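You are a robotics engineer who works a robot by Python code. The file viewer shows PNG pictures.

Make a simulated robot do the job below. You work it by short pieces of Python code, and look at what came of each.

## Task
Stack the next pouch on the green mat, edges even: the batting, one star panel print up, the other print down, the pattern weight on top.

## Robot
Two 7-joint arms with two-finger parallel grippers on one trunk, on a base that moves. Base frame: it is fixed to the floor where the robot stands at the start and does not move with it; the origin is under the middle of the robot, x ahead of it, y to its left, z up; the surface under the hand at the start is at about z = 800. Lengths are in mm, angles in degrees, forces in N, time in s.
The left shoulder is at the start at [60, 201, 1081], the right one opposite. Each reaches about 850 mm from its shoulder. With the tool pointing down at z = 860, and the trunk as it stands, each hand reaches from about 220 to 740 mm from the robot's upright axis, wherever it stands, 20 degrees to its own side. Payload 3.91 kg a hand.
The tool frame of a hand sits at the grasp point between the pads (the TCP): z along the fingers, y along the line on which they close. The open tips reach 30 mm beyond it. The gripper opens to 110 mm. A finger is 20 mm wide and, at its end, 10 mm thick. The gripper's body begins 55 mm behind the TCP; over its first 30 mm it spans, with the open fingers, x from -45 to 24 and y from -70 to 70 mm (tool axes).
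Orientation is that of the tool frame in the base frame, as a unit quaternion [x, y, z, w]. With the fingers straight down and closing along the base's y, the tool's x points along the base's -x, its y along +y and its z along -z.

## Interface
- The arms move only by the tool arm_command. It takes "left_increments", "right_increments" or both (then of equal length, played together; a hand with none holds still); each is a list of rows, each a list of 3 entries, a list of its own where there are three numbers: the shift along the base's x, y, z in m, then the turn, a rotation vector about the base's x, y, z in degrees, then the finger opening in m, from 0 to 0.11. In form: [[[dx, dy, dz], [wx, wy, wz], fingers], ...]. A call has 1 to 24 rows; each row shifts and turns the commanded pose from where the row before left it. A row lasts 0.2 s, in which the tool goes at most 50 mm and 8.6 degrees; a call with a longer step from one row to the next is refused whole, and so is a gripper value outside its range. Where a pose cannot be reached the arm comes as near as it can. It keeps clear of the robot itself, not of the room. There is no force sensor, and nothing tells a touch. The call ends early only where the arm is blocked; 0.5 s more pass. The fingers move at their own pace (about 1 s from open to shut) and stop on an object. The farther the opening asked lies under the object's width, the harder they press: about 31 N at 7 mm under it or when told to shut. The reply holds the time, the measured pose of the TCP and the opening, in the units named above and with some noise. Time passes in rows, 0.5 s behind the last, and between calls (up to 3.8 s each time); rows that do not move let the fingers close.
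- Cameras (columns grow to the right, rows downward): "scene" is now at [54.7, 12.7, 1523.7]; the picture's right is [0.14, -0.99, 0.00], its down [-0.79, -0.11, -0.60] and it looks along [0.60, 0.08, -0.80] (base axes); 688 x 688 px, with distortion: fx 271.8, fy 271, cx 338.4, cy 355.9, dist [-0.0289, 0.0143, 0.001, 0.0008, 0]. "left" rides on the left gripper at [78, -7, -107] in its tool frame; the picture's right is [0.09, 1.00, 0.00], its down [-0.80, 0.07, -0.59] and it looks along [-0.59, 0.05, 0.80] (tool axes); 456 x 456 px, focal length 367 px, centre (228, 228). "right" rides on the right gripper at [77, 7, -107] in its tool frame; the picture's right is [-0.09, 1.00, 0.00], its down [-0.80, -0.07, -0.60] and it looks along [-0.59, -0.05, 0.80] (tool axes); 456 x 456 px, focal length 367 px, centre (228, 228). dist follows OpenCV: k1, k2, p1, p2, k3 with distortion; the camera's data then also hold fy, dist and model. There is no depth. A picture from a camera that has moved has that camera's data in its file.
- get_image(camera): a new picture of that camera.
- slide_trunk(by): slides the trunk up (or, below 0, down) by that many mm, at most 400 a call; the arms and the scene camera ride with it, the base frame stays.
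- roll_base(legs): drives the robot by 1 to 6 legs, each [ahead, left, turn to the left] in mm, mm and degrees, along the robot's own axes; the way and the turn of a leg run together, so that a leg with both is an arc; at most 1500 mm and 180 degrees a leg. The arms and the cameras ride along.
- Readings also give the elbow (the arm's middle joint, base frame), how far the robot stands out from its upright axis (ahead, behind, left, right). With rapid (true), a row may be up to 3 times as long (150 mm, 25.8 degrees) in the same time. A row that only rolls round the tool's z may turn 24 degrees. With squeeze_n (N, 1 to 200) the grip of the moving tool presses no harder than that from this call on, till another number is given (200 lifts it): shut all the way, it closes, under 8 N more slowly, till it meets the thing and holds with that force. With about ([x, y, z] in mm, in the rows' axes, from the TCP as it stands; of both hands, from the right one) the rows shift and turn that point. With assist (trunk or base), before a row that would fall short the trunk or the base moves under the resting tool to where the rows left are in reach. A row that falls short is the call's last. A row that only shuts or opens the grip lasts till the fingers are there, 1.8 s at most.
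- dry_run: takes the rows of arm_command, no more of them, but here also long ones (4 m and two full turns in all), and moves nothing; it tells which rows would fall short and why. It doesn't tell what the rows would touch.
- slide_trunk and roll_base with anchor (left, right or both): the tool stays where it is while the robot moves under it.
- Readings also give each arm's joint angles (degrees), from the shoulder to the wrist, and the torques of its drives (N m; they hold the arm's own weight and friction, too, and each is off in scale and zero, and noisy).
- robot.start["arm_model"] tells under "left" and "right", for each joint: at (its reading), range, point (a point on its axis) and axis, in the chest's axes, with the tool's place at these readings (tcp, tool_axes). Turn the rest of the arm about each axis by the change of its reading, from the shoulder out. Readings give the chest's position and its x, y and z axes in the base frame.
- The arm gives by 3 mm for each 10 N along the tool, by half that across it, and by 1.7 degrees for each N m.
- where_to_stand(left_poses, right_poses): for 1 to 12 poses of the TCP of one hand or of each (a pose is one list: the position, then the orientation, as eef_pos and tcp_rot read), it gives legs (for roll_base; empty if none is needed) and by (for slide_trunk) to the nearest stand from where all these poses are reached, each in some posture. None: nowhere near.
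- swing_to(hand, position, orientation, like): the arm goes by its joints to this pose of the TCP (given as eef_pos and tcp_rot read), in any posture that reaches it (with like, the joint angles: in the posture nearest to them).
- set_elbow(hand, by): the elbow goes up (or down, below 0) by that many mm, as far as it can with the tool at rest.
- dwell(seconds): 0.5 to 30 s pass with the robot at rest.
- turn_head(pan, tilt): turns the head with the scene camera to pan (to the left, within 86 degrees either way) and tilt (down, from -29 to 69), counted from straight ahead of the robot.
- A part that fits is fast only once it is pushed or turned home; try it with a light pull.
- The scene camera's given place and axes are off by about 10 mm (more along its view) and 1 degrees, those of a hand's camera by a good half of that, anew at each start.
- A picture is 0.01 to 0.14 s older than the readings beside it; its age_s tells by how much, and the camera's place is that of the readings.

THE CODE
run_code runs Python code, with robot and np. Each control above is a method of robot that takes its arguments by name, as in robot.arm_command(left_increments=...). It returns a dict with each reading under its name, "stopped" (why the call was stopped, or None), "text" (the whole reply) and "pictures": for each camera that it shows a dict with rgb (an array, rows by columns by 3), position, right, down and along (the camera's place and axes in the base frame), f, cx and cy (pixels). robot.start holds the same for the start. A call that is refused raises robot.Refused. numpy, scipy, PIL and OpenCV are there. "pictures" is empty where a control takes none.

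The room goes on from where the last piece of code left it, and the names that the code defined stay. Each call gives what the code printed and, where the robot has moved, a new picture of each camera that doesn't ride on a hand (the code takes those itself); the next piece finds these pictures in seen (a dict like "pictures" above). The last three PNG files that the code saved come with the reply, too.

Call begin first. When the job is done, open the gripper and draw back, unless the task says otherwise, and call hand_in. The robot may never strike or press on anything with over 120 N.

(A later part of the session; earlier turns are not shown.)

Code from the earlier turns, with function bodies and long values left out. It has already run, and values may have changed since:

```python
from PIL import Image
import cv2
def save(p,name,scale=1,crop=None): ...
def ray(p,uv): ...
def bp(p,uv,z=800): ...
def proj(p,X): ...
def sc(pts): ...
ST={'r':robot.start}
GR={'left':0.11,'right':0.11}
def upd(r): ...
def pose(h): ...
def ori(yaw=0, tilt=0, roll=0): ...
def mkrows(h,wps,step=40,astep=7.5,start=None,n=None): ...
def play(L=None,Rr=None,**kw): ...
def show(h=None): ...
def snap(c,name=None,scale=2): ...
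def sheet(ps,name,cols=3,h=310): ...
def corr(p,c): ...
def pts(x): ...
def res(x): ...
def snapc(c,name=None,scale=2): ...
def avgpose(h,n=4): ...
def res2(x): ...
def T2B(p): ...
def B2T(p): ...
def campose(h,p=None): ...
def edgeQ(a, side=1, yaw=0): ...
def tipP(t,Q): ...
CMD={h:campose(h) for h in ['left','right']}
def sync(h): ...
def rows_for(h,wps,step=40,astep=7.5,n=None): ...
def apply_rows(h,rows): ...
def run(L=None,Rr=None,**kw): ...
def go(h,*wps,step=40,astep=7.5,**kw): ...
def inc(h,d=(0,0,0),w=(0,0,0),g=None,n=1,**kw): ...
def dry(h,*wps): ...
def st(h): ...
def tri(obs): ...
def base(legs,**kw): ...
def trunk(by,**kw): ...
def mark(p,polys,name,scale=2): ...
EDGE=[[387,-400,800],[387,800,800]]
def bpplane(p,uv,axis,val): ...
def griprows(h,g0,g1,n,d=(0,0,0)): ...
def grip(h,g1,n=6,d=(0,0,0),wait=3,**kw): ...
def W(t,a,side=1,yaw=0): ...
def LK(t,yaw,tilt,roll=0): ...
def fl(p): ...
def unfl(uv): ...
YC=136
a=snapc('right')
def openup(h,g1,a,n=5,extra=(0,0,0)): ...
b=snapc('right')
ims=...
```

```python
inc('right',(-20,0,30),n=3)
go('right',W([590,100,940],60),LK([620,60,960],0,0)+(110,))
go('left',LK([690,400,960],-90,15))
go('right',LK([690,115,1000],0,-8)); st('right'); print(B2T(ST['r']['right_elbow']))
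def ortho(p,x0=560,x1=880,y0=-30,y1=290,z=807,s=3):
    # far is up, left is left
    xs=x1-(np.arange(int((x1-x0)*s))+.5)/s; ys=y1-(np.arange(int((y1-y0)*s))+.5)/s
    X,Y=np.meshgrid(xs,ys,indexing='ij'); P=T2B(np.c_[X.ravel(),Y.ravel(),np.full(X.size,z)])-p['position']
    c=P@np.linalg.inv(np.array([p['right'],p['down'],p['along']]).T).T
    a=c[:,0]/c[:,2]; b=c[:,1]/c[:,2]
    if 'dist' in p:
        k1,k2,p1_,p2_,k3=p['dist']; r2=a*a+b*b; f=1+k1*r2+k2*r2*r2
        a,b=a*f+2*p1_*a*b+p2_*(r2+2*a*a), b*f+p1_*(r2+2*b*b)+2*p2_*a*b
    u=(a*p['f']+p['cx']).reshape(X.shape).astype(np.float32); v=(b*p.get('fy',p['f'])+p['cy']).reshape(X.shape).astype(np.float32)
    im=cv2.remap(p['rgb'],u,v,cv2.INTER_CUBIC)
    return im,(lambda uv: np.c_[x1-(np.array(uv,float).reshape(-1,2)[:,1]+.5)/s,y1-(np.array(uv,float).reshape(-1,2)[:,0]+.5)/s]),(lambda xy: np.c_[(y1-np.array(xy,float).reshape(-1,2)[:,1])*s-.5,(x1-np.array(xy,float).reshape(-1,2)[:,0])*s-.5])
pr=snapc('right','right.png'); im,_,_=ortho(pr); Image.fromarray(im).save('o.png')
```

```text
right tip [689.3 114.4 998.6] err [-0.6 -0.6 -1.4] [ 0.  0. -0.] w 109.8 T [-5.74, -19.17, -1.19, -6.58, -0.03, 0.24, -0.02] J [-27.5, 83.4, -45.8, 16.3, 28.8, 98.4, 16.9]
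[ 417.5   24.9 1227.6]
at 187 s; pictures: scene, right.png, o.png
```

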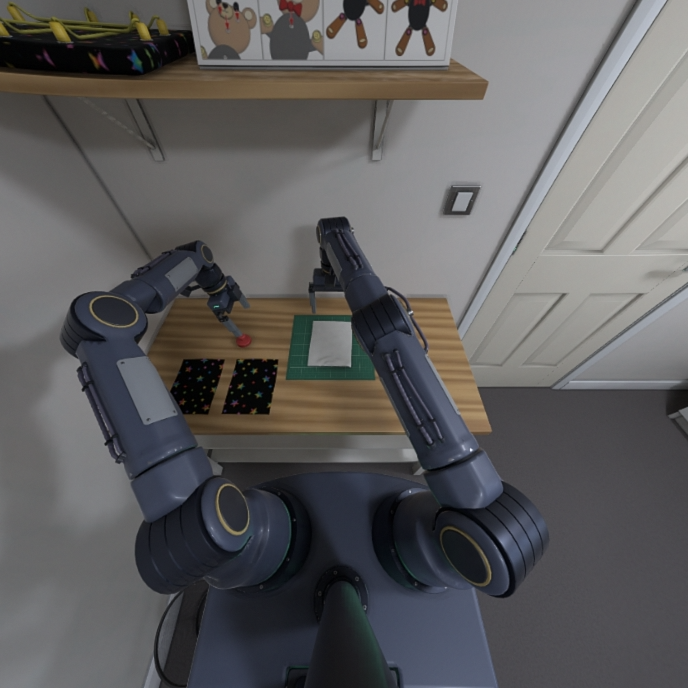

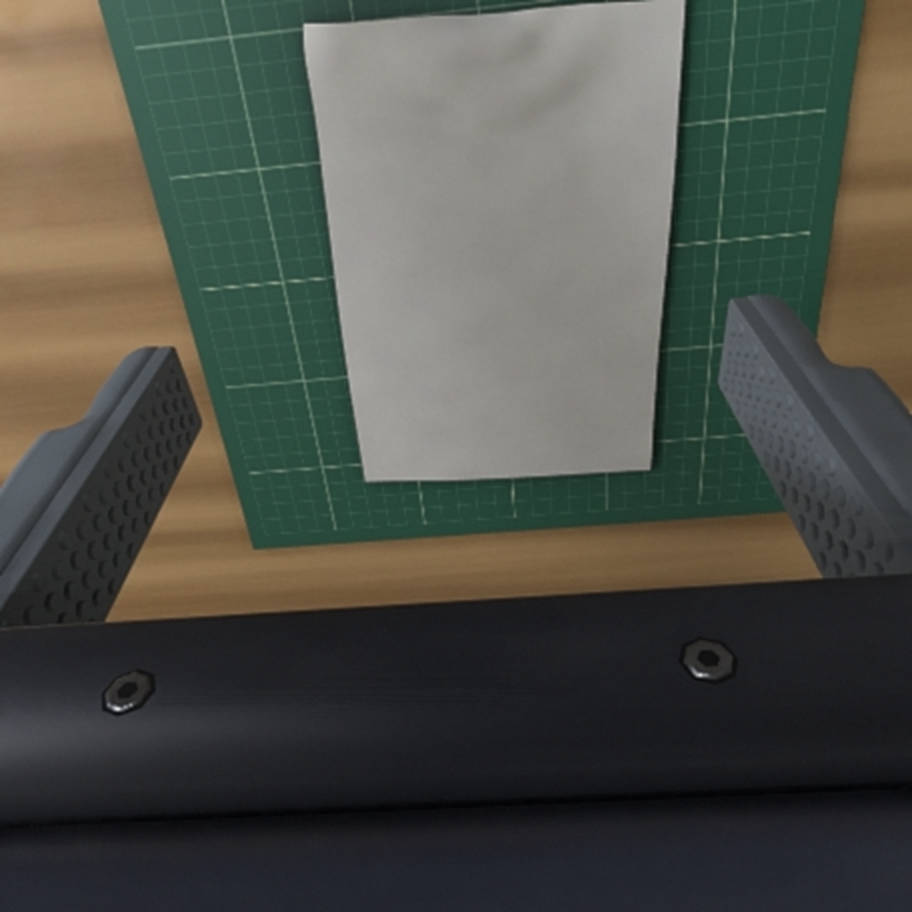

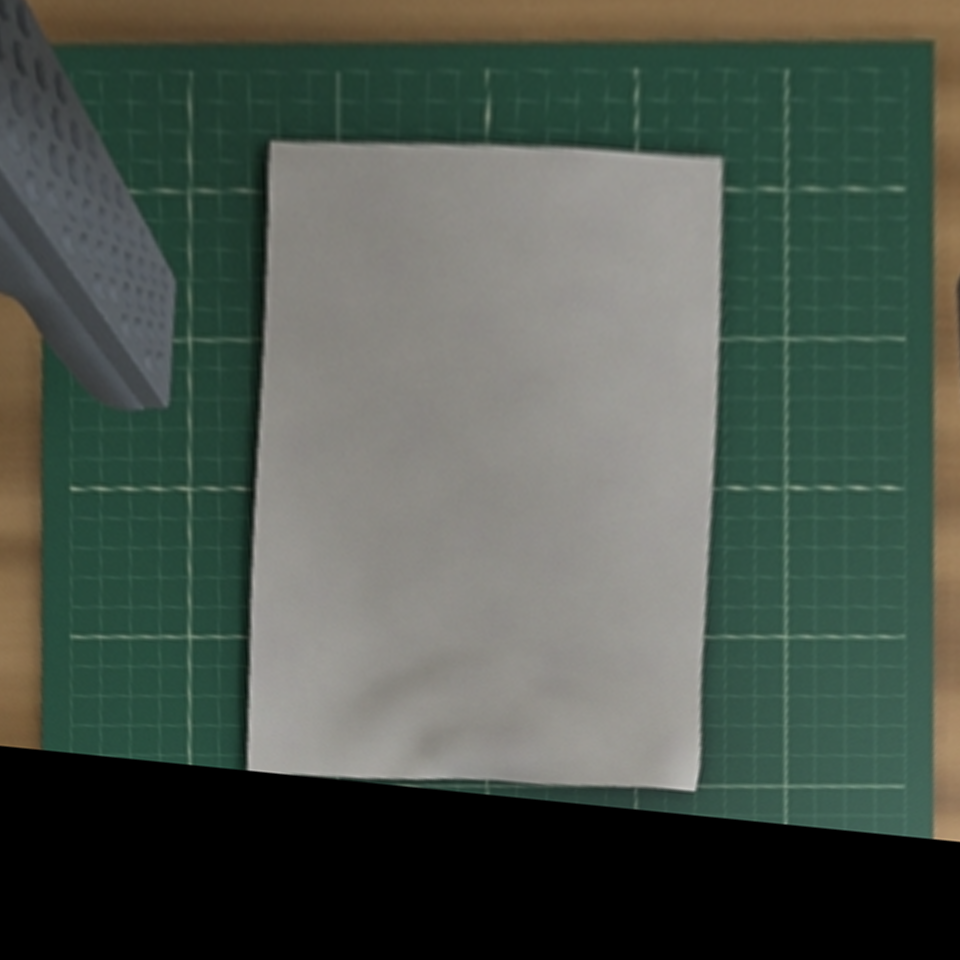

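```python
go('right',LK([660,115,1000],0,-8)); PW=snapc('right')
go('right',LK([560,-120,980],30,0))
go('left',LK([690,290,850],-90,48)); st('left')
pl=snapc('left'); Image.fromarray(fl(pl)).resize((1368,930),Image.LANCZOS).save('left.png')
im,f1,f2=ortho(PW,z=808); Image.fromarray(im).save('o.png')
```

```text
left tip [689.1 288.6 849.8] err [-0.7 -1.4 -0.1] [ 0.1  0.2 -0.2] w 110.0 T [-7.1, -17.58, 4.78, -2.94, 0.7, 0.24, 0.04] J [33.0, 80.5, 40.4, 42.8, -14.8, 72.2, -105.0]
at 192 s; pictures: scene, left.png, o.png
```

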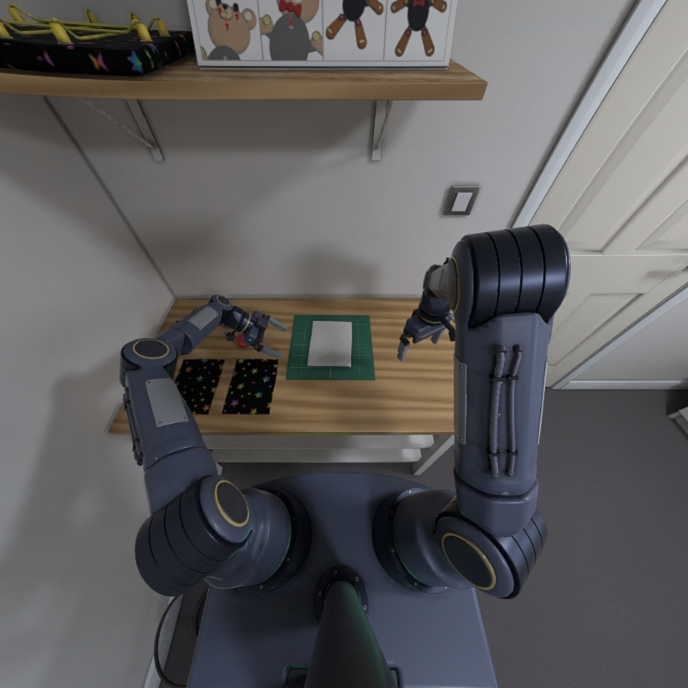

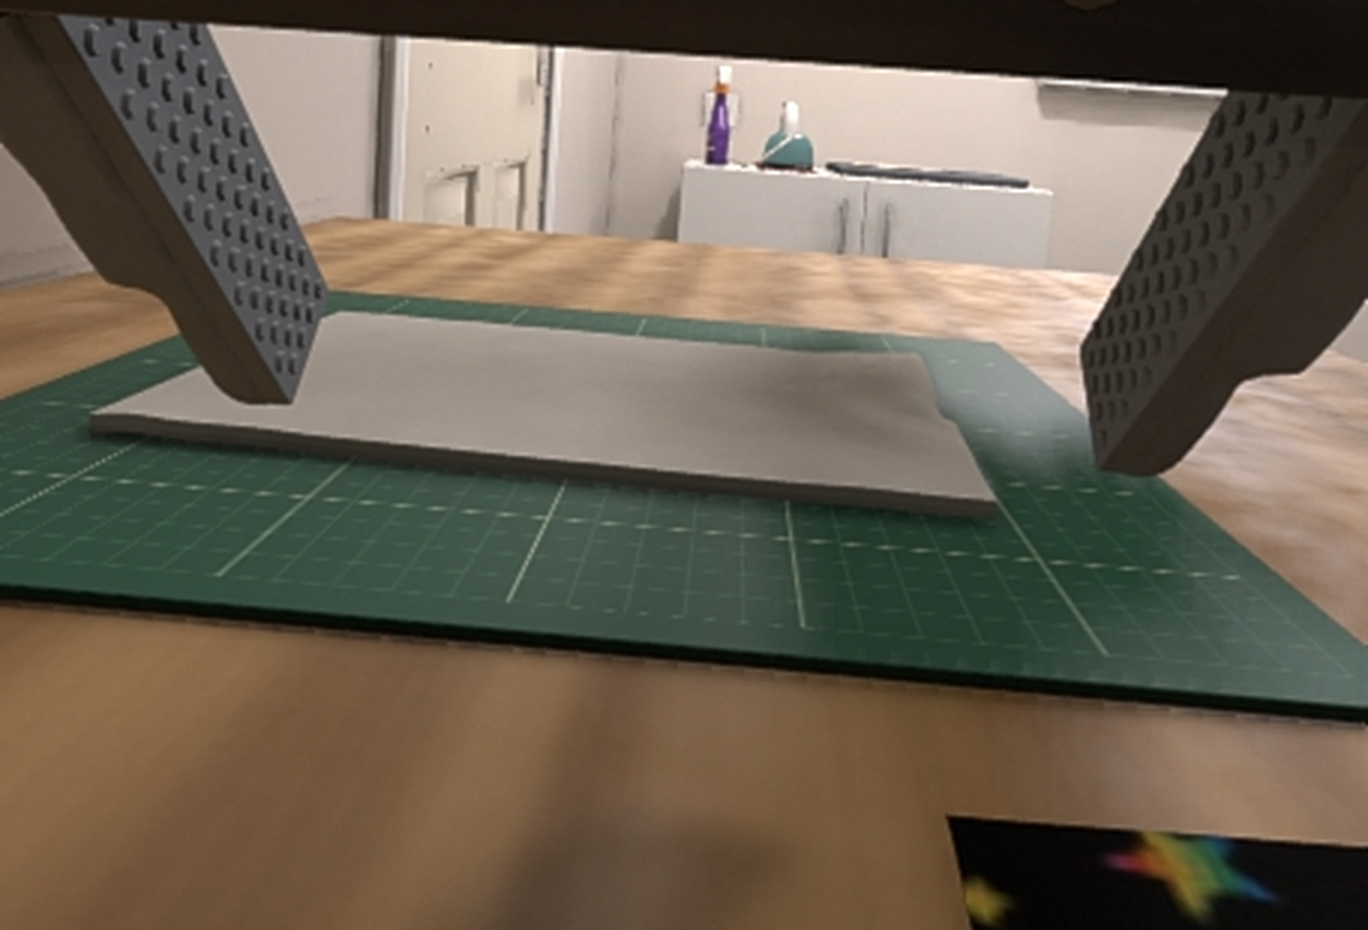

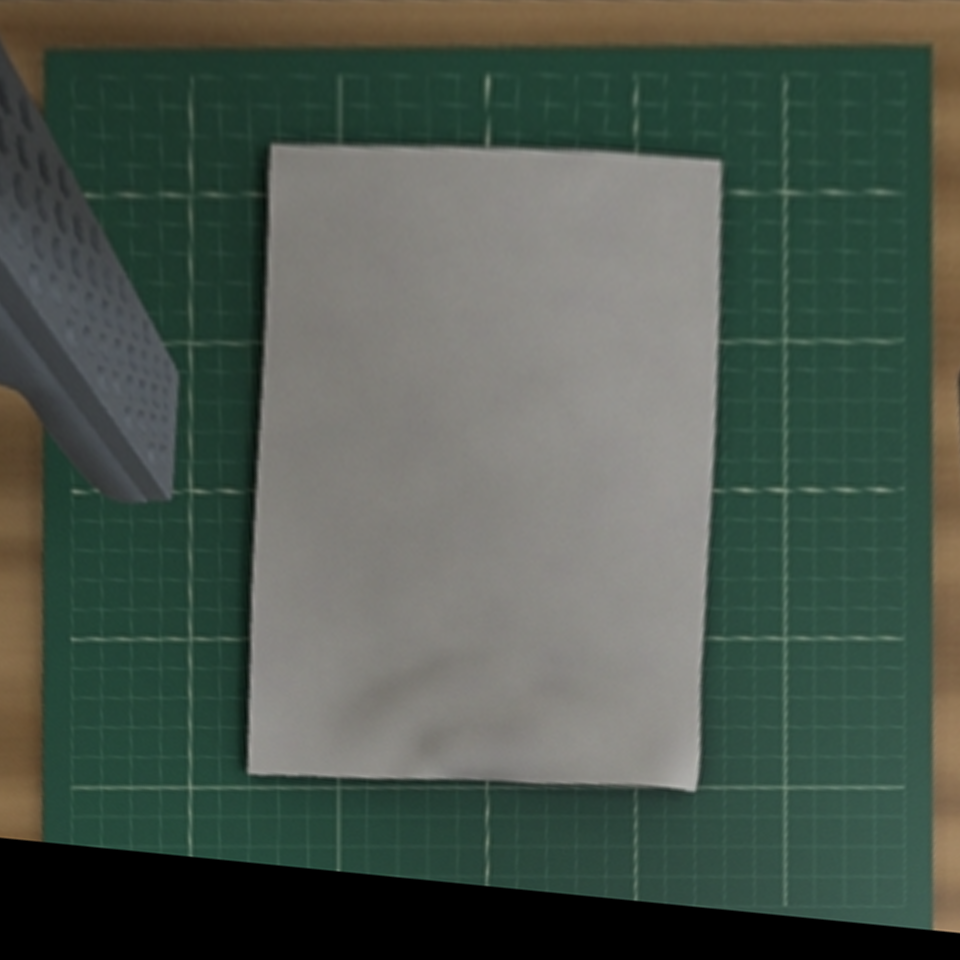

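```python
BAT=f1([(271,143),(722,160),(696,790),(248,773)]); print(BAT,BAT.mean(0))
inc('left',(0,0,90),n=3)
go('left',LK([560,387,960],-30,0),LK([505,387,900],0,0)+(70,)); pB=snapc('left')
go('left',LK([505,387,812],0,0),step=25); sync('left'); st('left')
def press(h,z0,dz=1.5,lim=2.2,nmax=10):
    # go down until the tips stop following
    for i in range(nmax):
        inc(h,(0,0,-dz)); P,Q=campose(h); e=P[2]-CMD[h][0][2]
        print('   z',round(P[2]-30,1),'cmd',round(CMD[h][0][2]-30,1),'T',ST['r'][h+'_joint torques'][1:4])
        if e>lim and P[2]-30<z0+2.5: break
inc('left',(0,0,804-(CMD['left'][0][2]-30)))
press('left',801)
pl=snapc('left','left.png')
```

```text
[[832.2 199.5]
 [826.5  49.2]
 [616.5  57.8]
 [622.2 207.2]] [724.3 128.4]
left tip [502.4 384.8 811.8] err [0. 0. 0.] [0. 0. 0.] w 69.7 T [-5.71, -14.06, 1.3, -1.93, -0.07, 0.05, 0.09] J [11.0, 49.2, -8.0, 103.8, -32.3, 25.5, 13.3]
   z 802.5 cmd 802.5 T [-13.38, 1.54, -2.42]
   z 802.6 cmd 801.0 T [-12.27, 1.69, -2.34]
   z 802.6 cmd 799.5 T [-11.52, 1.21, -2.83]
at 201 s; pictures: scene, left.png
```

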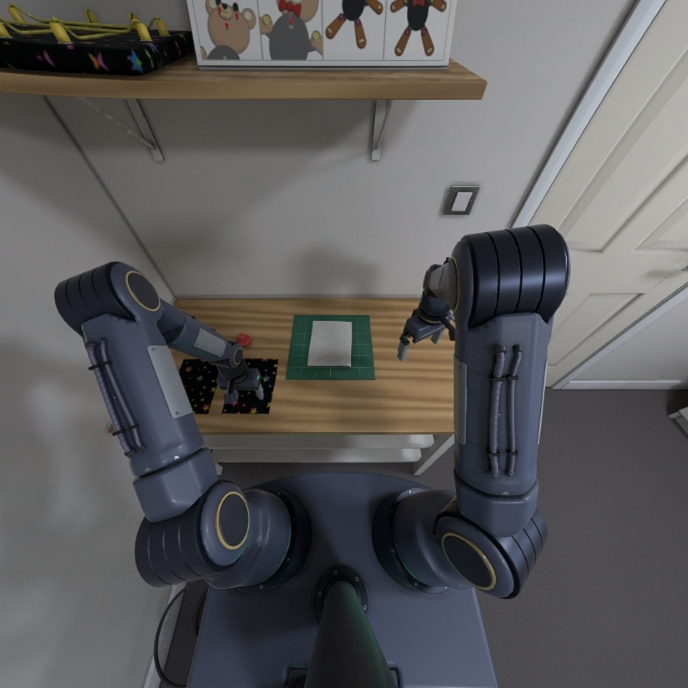

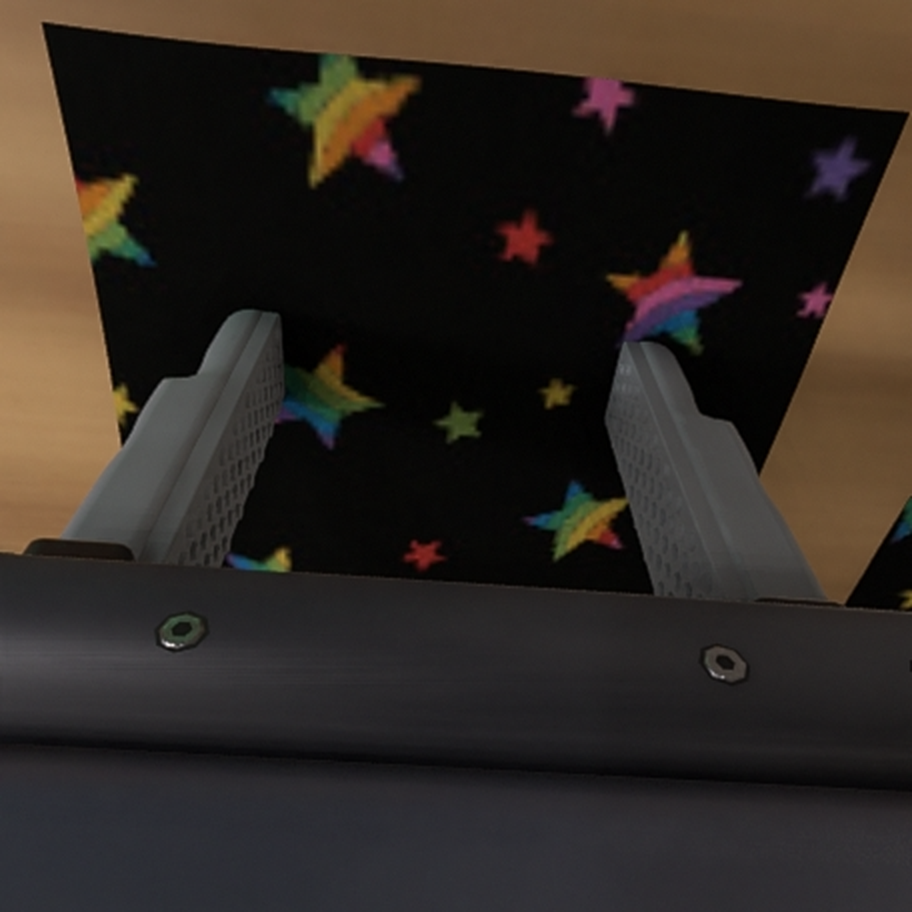

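```python
inc('left',(-30,0,0),n=5); a=snapc('left'); st('left')
print(B2T(bp(a,np.array([(43,22),(909,113)])/2,801.5)))
sheet([pl,a],'left.png',2)
```

```text
left tip [473.  384.4 802.1] err [ 0.4 -0.4  2.6] [ 0.  -0.4 -0.2] w 69.7 T [-4.25, -12.48, 0.93, -1.68, 0.03, 0.27, -0.11] J [10.1, 49.0, -11.4, 109.5, -34.1, 19.2, 14.8]
[[414.  312.5 801.5]
 [415.  461.2 801.5]]
at 202 s; pictures: scene, left.png
```

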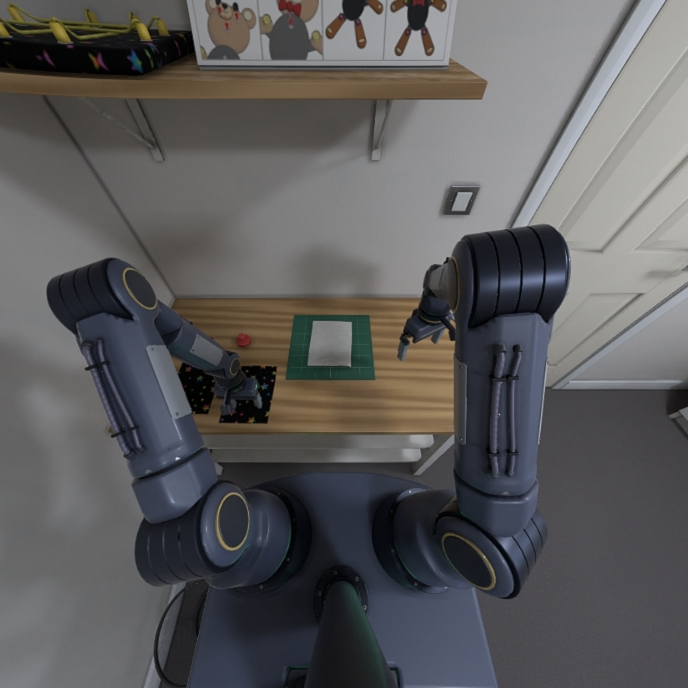

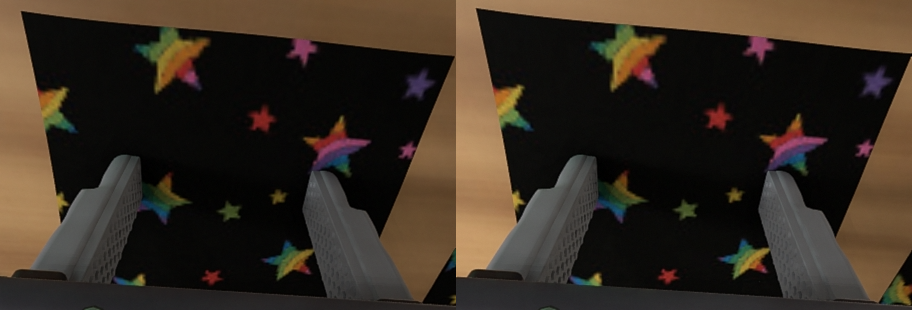

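```python
inc('left',(-57,0,0),n=8); p0=snapc('left'); st('left')
inc('left',(0,0,10),n=2); inc('left',(-5,0,90),g=110,n=3); p1=snapc('left')
sheet([p0,p1],'left.png',2)
print(B2T(ST['r']['left_elbow']),ST['r']['stands out'])
```

```text
left tip [416.8 384.9 802.5] err [1.2 0.1 3. ] [-0.1 -0.4 -0.2] w 69.7 T [-3.16, -10.41, 0.45, 0.32, 0.0, 0.39, -0.04] J [6.7, 47.1, -18.6, 120.5, -36.6, 9.0, 17.2]
[ 277.7  413.1 1412.3] [553.0, 287.0, 386.0, 297.0]
at 206 s; pictures: scene, left.png
```

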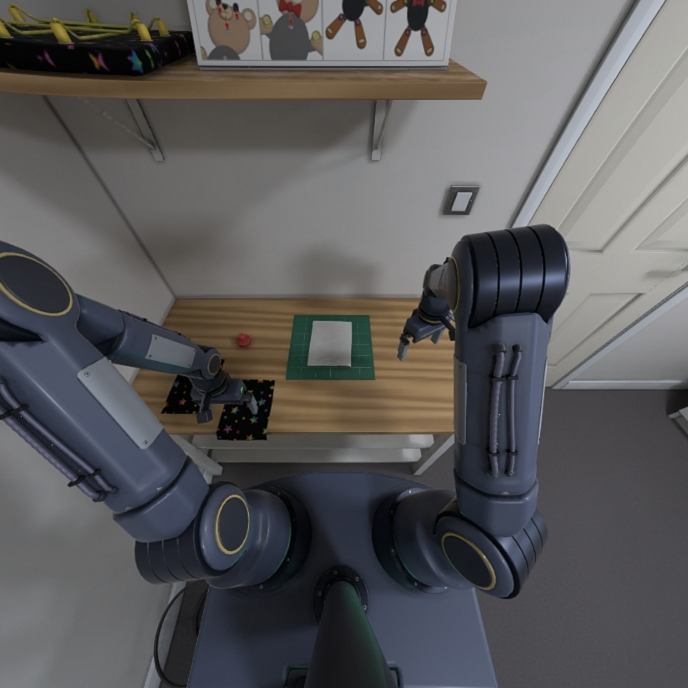

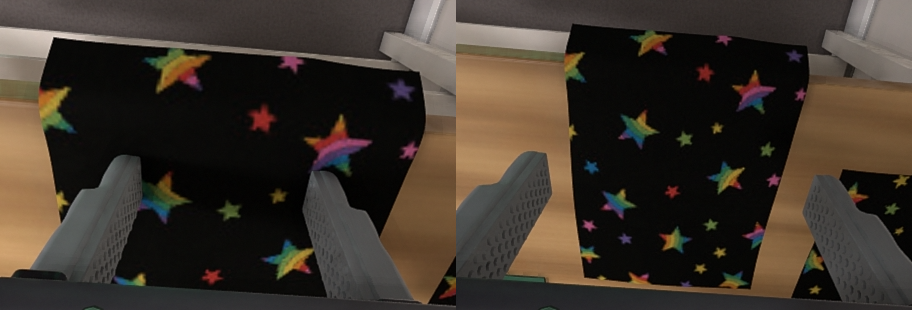

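```python
print(bpplane(p0,[(53,38)],1,312.5),bpplane(p0,[(418,72)],1,461.5),bpplane(p1,[(573-456,25)],1,312.5),bpplane(p1,[(806-456,47)],1,461.5))
print(B2T(bp(p1,[(584-456,278),(750-456,289)],801.5)))
inc('left',(40,0,40),n=2)
base([[-215,10,0]]); upd(robot.dwell(seconds=1)); sync('left'); sync('right'); st('left')
for side in (1,-1):
    print(side,end=' '); dry('left',W([310,387,880],35,side),W([330,387,798],10,side),W([380,387,800],10,side),W([410,387,880],40,side),W([450,387,930],55,side),W([510,387,1030],65,side))
```

```text
[[369.4 312.5 779.8]] [[368.9 461.5 780.6]] [[371.5 312.5 778.4]] [[371.  461.5 778.6]]
[[568.  310.3 801.5]
 [568.2 459.9 801.5]]
base [-139.3, 120.4, -6.8] [-152.8  102.7] [555.0, 287.0, 385.0, 297.0]
left tip [239.7 396.6 941.7] err [0. 0. 0.] [0. 0. 0.] w 109.9 T [-3.36, -10.23, 1.86, -3.84, -0.03, 0.07, -0.02] J [6.2, 24.5, -7.8, 116.4, -27.1, 38.0, 8.2]
1 every row is in reach
-1 every row is in reach
at 210 s; pictures: scene
```

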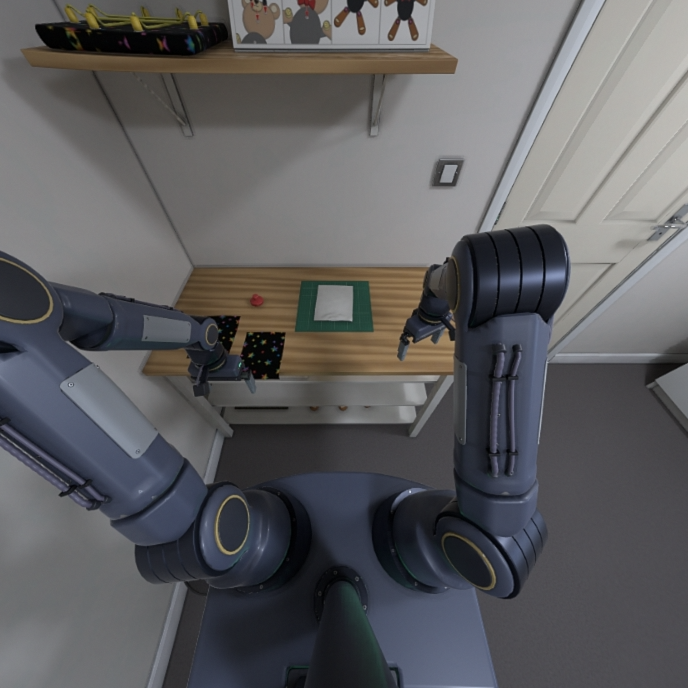

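```python
YB=385.5
go('left',W([300,YB,880],35,1)+(64,),W([330,YB,797],10,1)); sync('left'); go('left',W([345,YB,797],10,1),step=10); st('left')
a=snapc('left'); mark(a,[EDGE,[[370,311,779],[370,460,779]]],'left.png')
```

```text
left tip [344.3 385.3 795.2] err [-0.6 -0.3 -1.7] [-0.   0.2  0.3] w 63.6 T [-4.59, -12.3, 0.2, 1.57, -0.23, -1.0, -0.05] J [23.9, 84.0, -16.4, 110.4, -24.0, -100.0, -100.9]
at 217 s; pictures: scene, left.png
```

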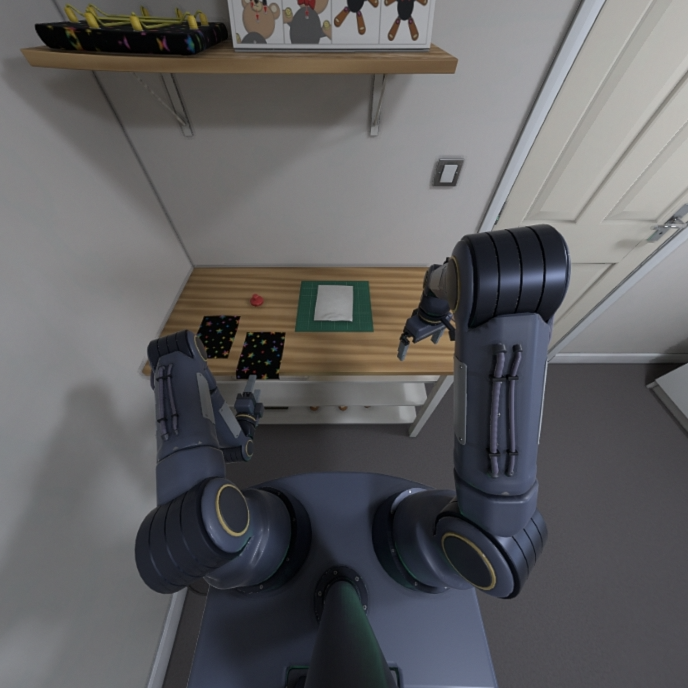

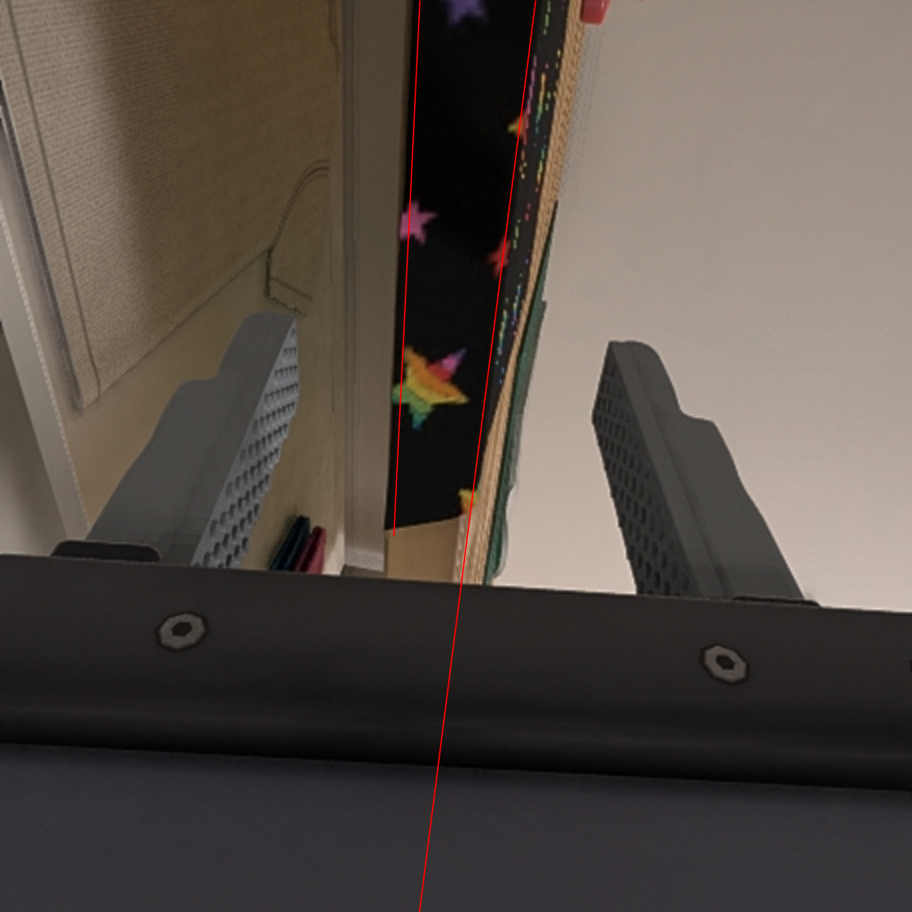

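```python
go('left',W([383,YB,795],10,1),step=10); st('left'); a=snapc('left')
grip('left',30,5,(0,0,4),wait=1); b=snapc('left')
grip('left',12,4,(0,0,4),wait=1); c=snapc('left'); st('left')
sheet([a,b,c],'left.png',3)
```

```text
left tip [383.6 388.3 793.4] err [ 0.6  2.7 -1.5] [-0.1  0.1  0.2] w 63.6 T [-4.93, -13.68, 0.83, 1.31, -0.17, -0.99, -0.03] J [22.1, 82.8, -15.0, 105.1, -22.0, -93.2, -99.2]
left tip [380.8 386.6 799.8] err [-2.2  0.9 -3. ] [-0.2  0.3  0.2] w 11.7 T [-5.18, -14.09, 1.02, 0.43, -0.21, -0.94, -0.04] J [21.7, 81.7, -14.9, 106.5, -21.8, -93.3, -99.2]
at 221 s; pictures: scene, left.png
```

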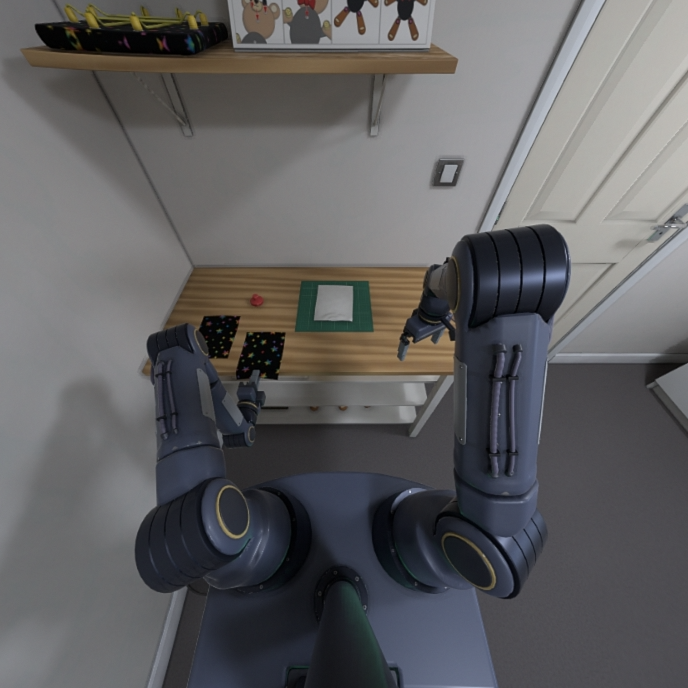

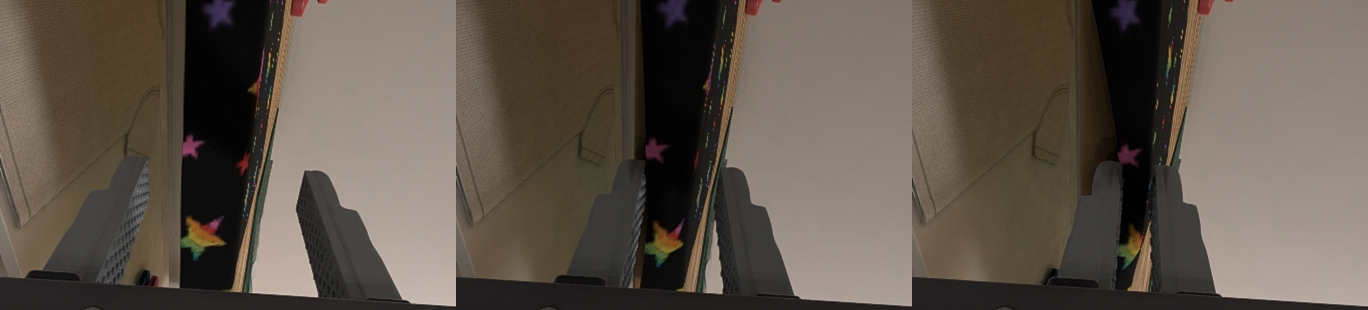

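```python
inc('left',(0,0,2.5)); c=snapc('left')
def zoom(p,box,s=5,gam=0.6):
    im=p['rgb'][box[1]:box[3],box[0]:box[2]]; im=(255*(im/255.)**gam).astype(np.uint8)
    return cv2.resize(im,None,fx=s,fy=s,interpolation=cv2.INTER_CUBIC)
Image.fromarray(zoom(c,(140,60,320,300),4)).save('left.png'); st('left')
S=snap('scene'); Image.fromarray(zoom(S,(215,320,305,420),8)).save('s.png')
```

```text
left tip [380.9 385.8 802.4] err [-2.1  0.2 -3. ] [-0.2  0.2  0.3] w 11.7 T [-5.25, -14.27, 1.0, 1.11, -0.19, -0.97, -0.02] J [21.6, 81.3, -15.0, 106.9, -21.9, -93.3, -99.1]
at 222 s; pictures: scene, left.png, s.png
```

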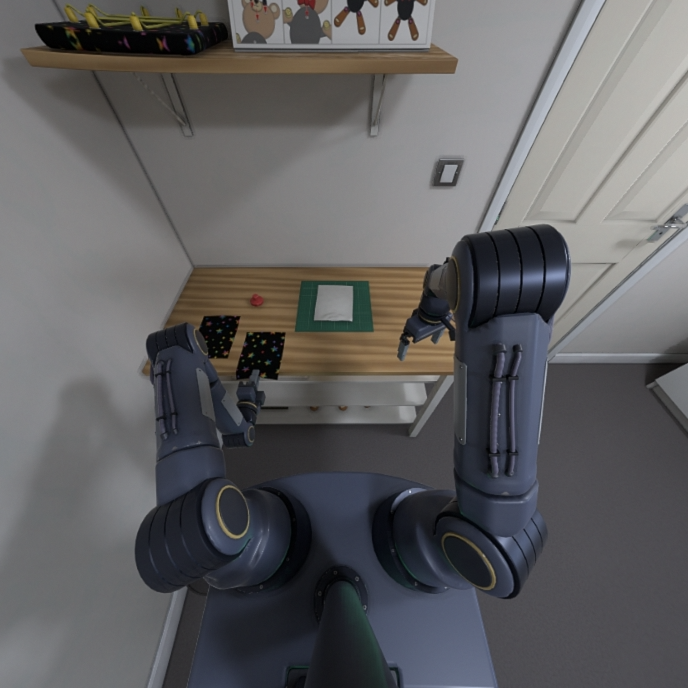

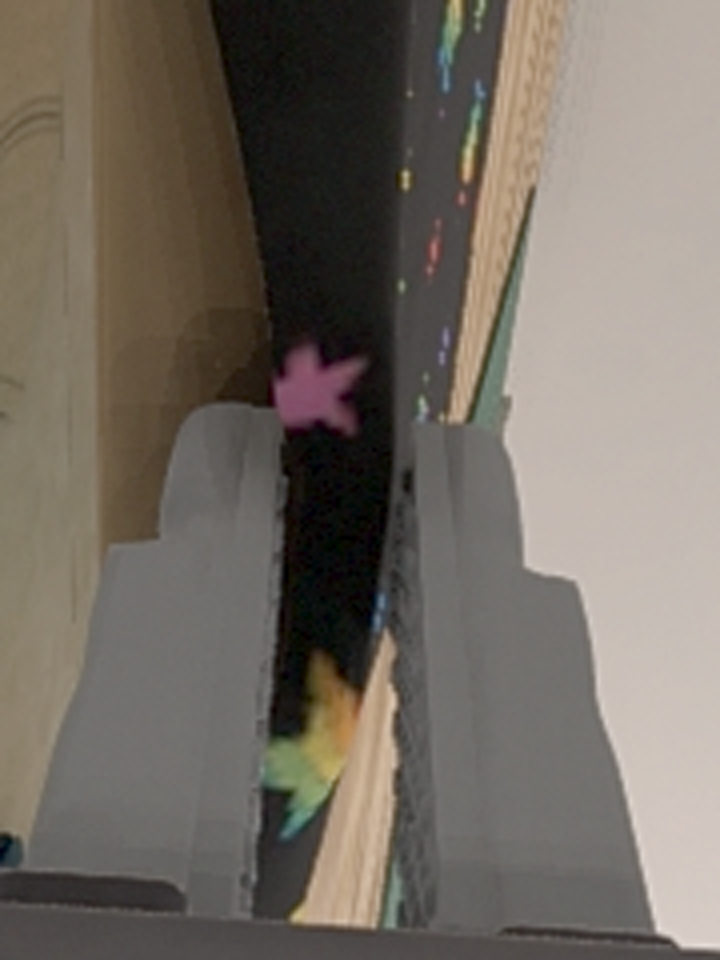

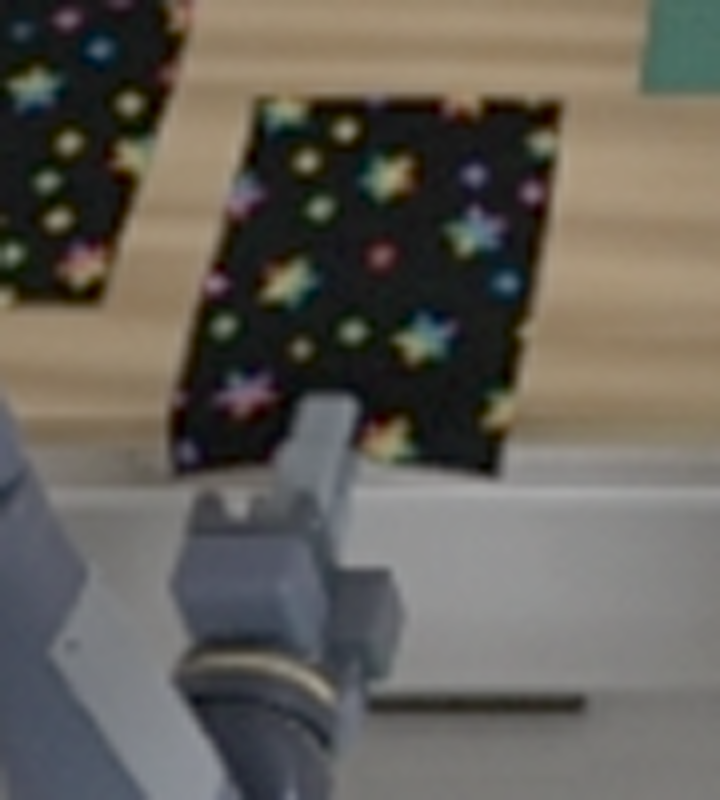

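```python
inc('left',(-3,0,6),n=2); a=snapc('left'); st('left')
inc('left',(6,0,1),n=3); b=snapc('left'); st('left')
Image.fromarray(np.hstack([zoom(x_,(150,60,310,300),4) for x_ in (a,b)])).save('left.png')
```

```text
left tip [377.6 386.1 810.1] err [-2.4  0.4 -1.3] [-0.2  0.1  0.3] w 11.7 T [-5.18, -13.61, 1.0, 1.39, -0.07, -1.03, -0.06] J [21.3, 80.4, -15.1, 108.3, -21.9, -93.7, -99.3]
left tip [385.5 384.5 811.4] err [-0.5 -1.1 -1. ] [-0.3  0.2  0.2] w 11.7 T [-5.27, -14.58, 1.04, 0.28, -0.09, -0.87, 0.03] J [20.9, 80.0, -14.8, 107.7, -21.5, -92.7, -99.1]
at 223 s; pictures: scene, left.png
```

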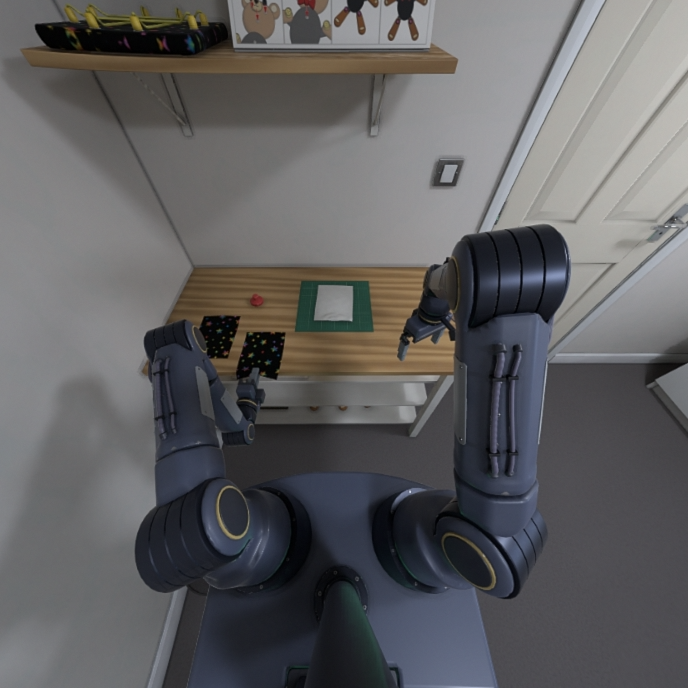

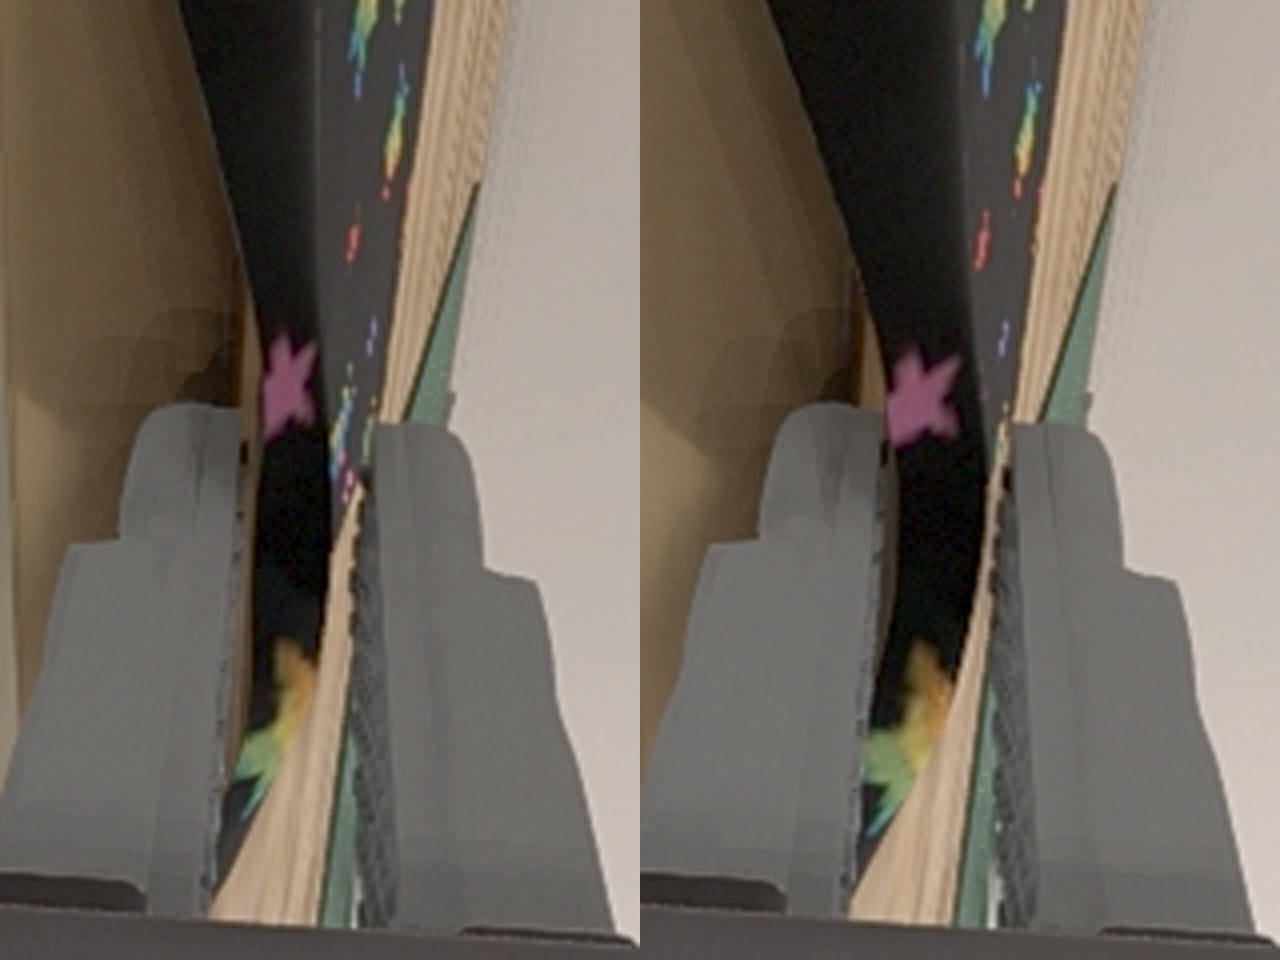

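```python
inc('left',(-9,0,-1),n=3); a=snapc('left')
grip('left',0,3,(-1,0,-4),wait=4); b=snapc('left'); st('left')
Image.fromarray(np.hstack([zoom(x_,(150,60,310,300),4) for x_ in (a,b)])).save('left.png')
```

```text
left tip [375.7 386.6 806.4] err [-0.3  0.9 -1.2] [-0.4 -0.   0.3] w 2.0 T [-4.9, -13.74, 1.04, 1.07, -0.12, -0.94, -0.06] J [22.3, 80.8, -14.7, 108.4, -22.8, -94.6, -99.9]
at 226 s; pictures: scene, left.png
```

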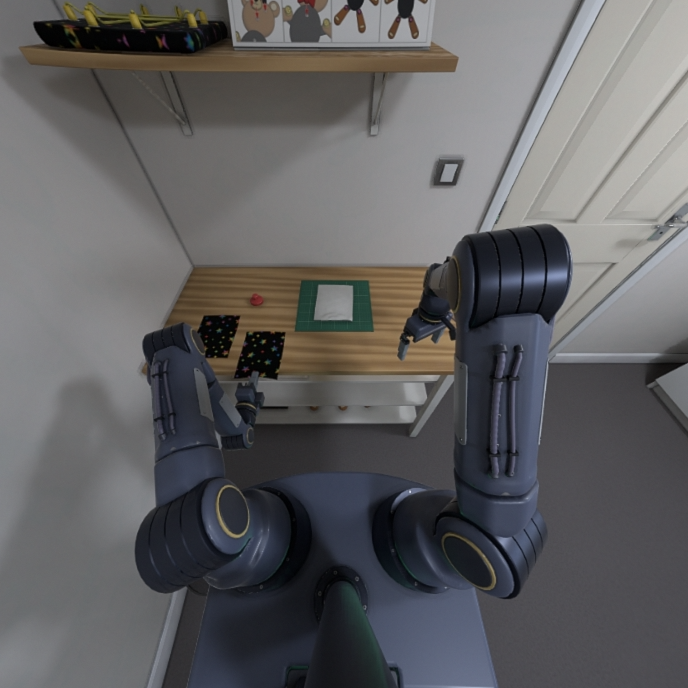

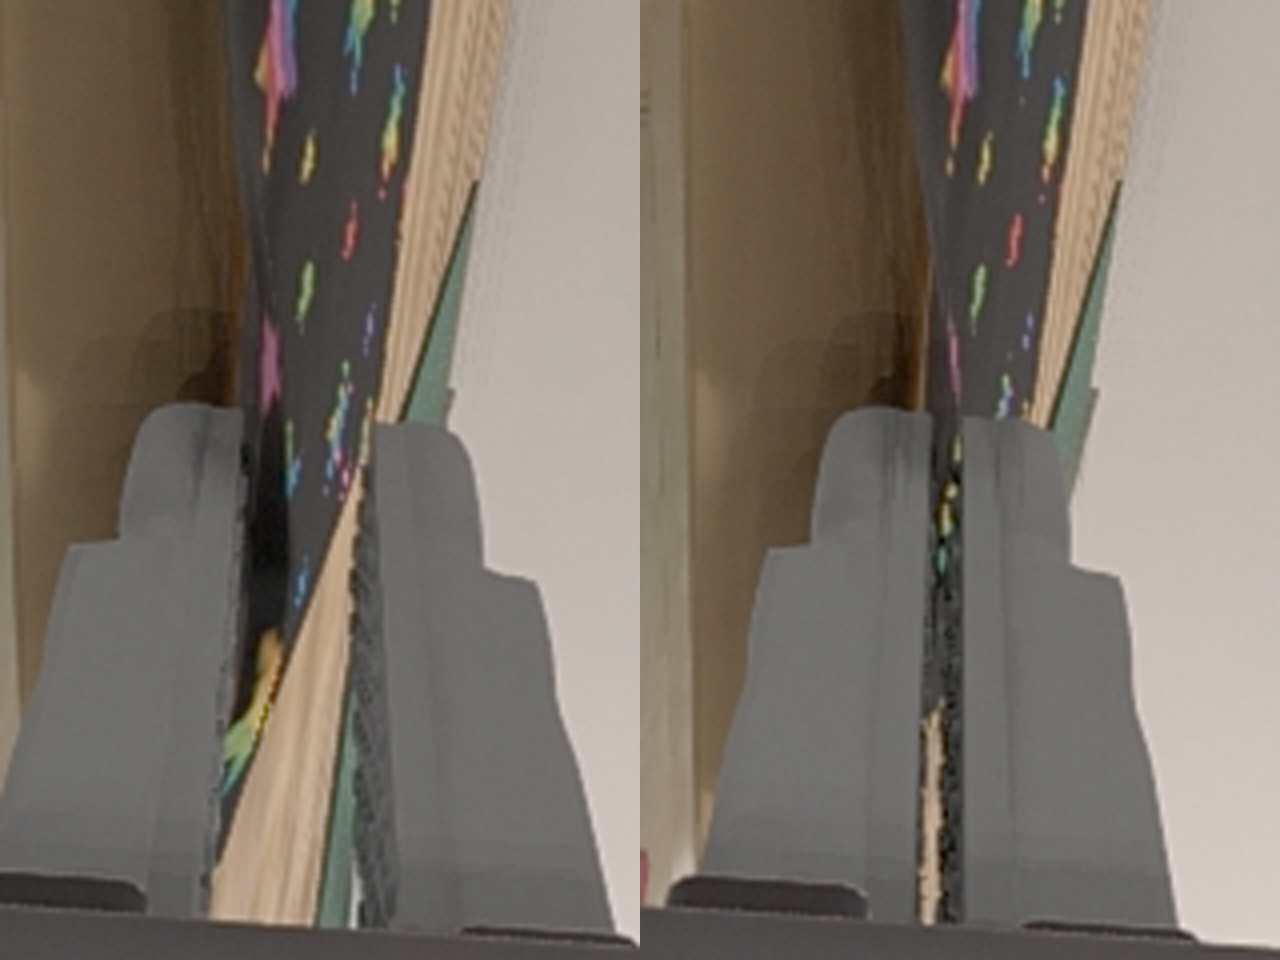

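```python
dry('right',LK([470,130,930],90,42))
go('right',LK([430,0,980],60,15),LK([470,130,930],90,42))
ims=[]
for w in [W([380,YB,835],25),W([410,YB,885],42),W([455,YB,940],58)]:
    go('left',w,step=15); ims.append(fl(snapc('right')))
sheet(ims,'right.png',3); st('left'); print(B2T(ST['r']['left_elbow']))
```

```text
every row is in reach
left tip [453.5 386.  938.3] err [-1.5  0.5 -1.7] [-0.1 -0.1  0.3] w 2.0 T [-5.42, -12.68, 1.07, -4.53, 0.02, -0.57, -0.02] J [-2.4, 40.9, -17.6, 98.5, -10.7, 6.7, -92.8]
[ 128.8  381.3 1384.1]
at 233 s; pictures: scene, right.png
```

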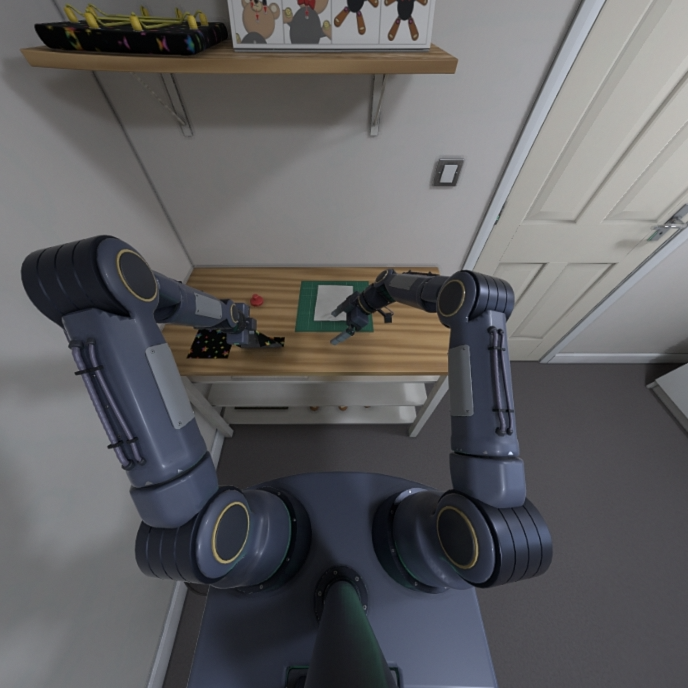

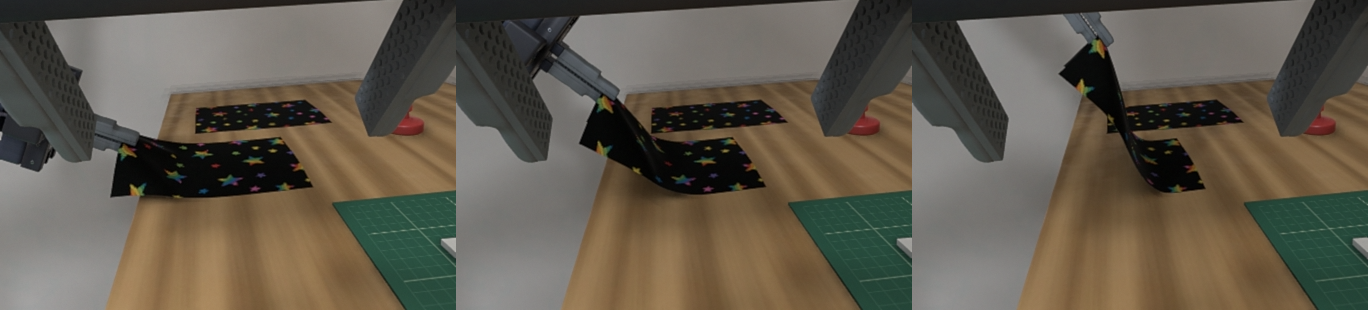

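```python
go('left',W([505,YB,995],62),W([520,YB,1060],62),step=15); a=snapc('right')
go('right',LK([490,-40,950],90,42))
go('left',W([530,220,1060],60),step=20)
base([[215,-70,0]]); upd(robot.dwell(seconds=1)); sync('left'); sync('right'); st('left'); st('right')
b=snapc('right'); sheet([fl(a),fl(b)],'right.png',2)
dry('left',W([850,124,1030],56,1,-2.15),W([850,124,1000],56,1,-2.15),W([780,126,995],66,1,-2.15),W([640,131,820],50,1,-2.15))
dry('right',LK([725,-80,930],90,36))
```

```text
base [58.6, 23.7, -7.0] [55.3 30.6] [714.0, 287.0, 294.0, 364.0]
left tip [ 738.3  150.3 1059.2] err [-0.  0. -0.] [0. 0. 0.] w 2.0 T [-5.67, -14.69, 0.42, -6.87, -0.05, -0.44, 0.05] J [-26.4, 47.3, -22.5, 73.1, -14.2, 36.4, -71.1]
right tip [ 702.1 -113.1  949.3] err [0. 0. 0.] [0. 0. 0.] w 109.8 T [-5.82, -17.84, 2.01, -6.83, 0.62, 0.39, 0.03] J [8.1, 63.9, -4.1, 50.1, 26.9, 71.8, -109.8]
every row is in reach
every row is in reach
at 245 s; pictures: scene, right.png
```

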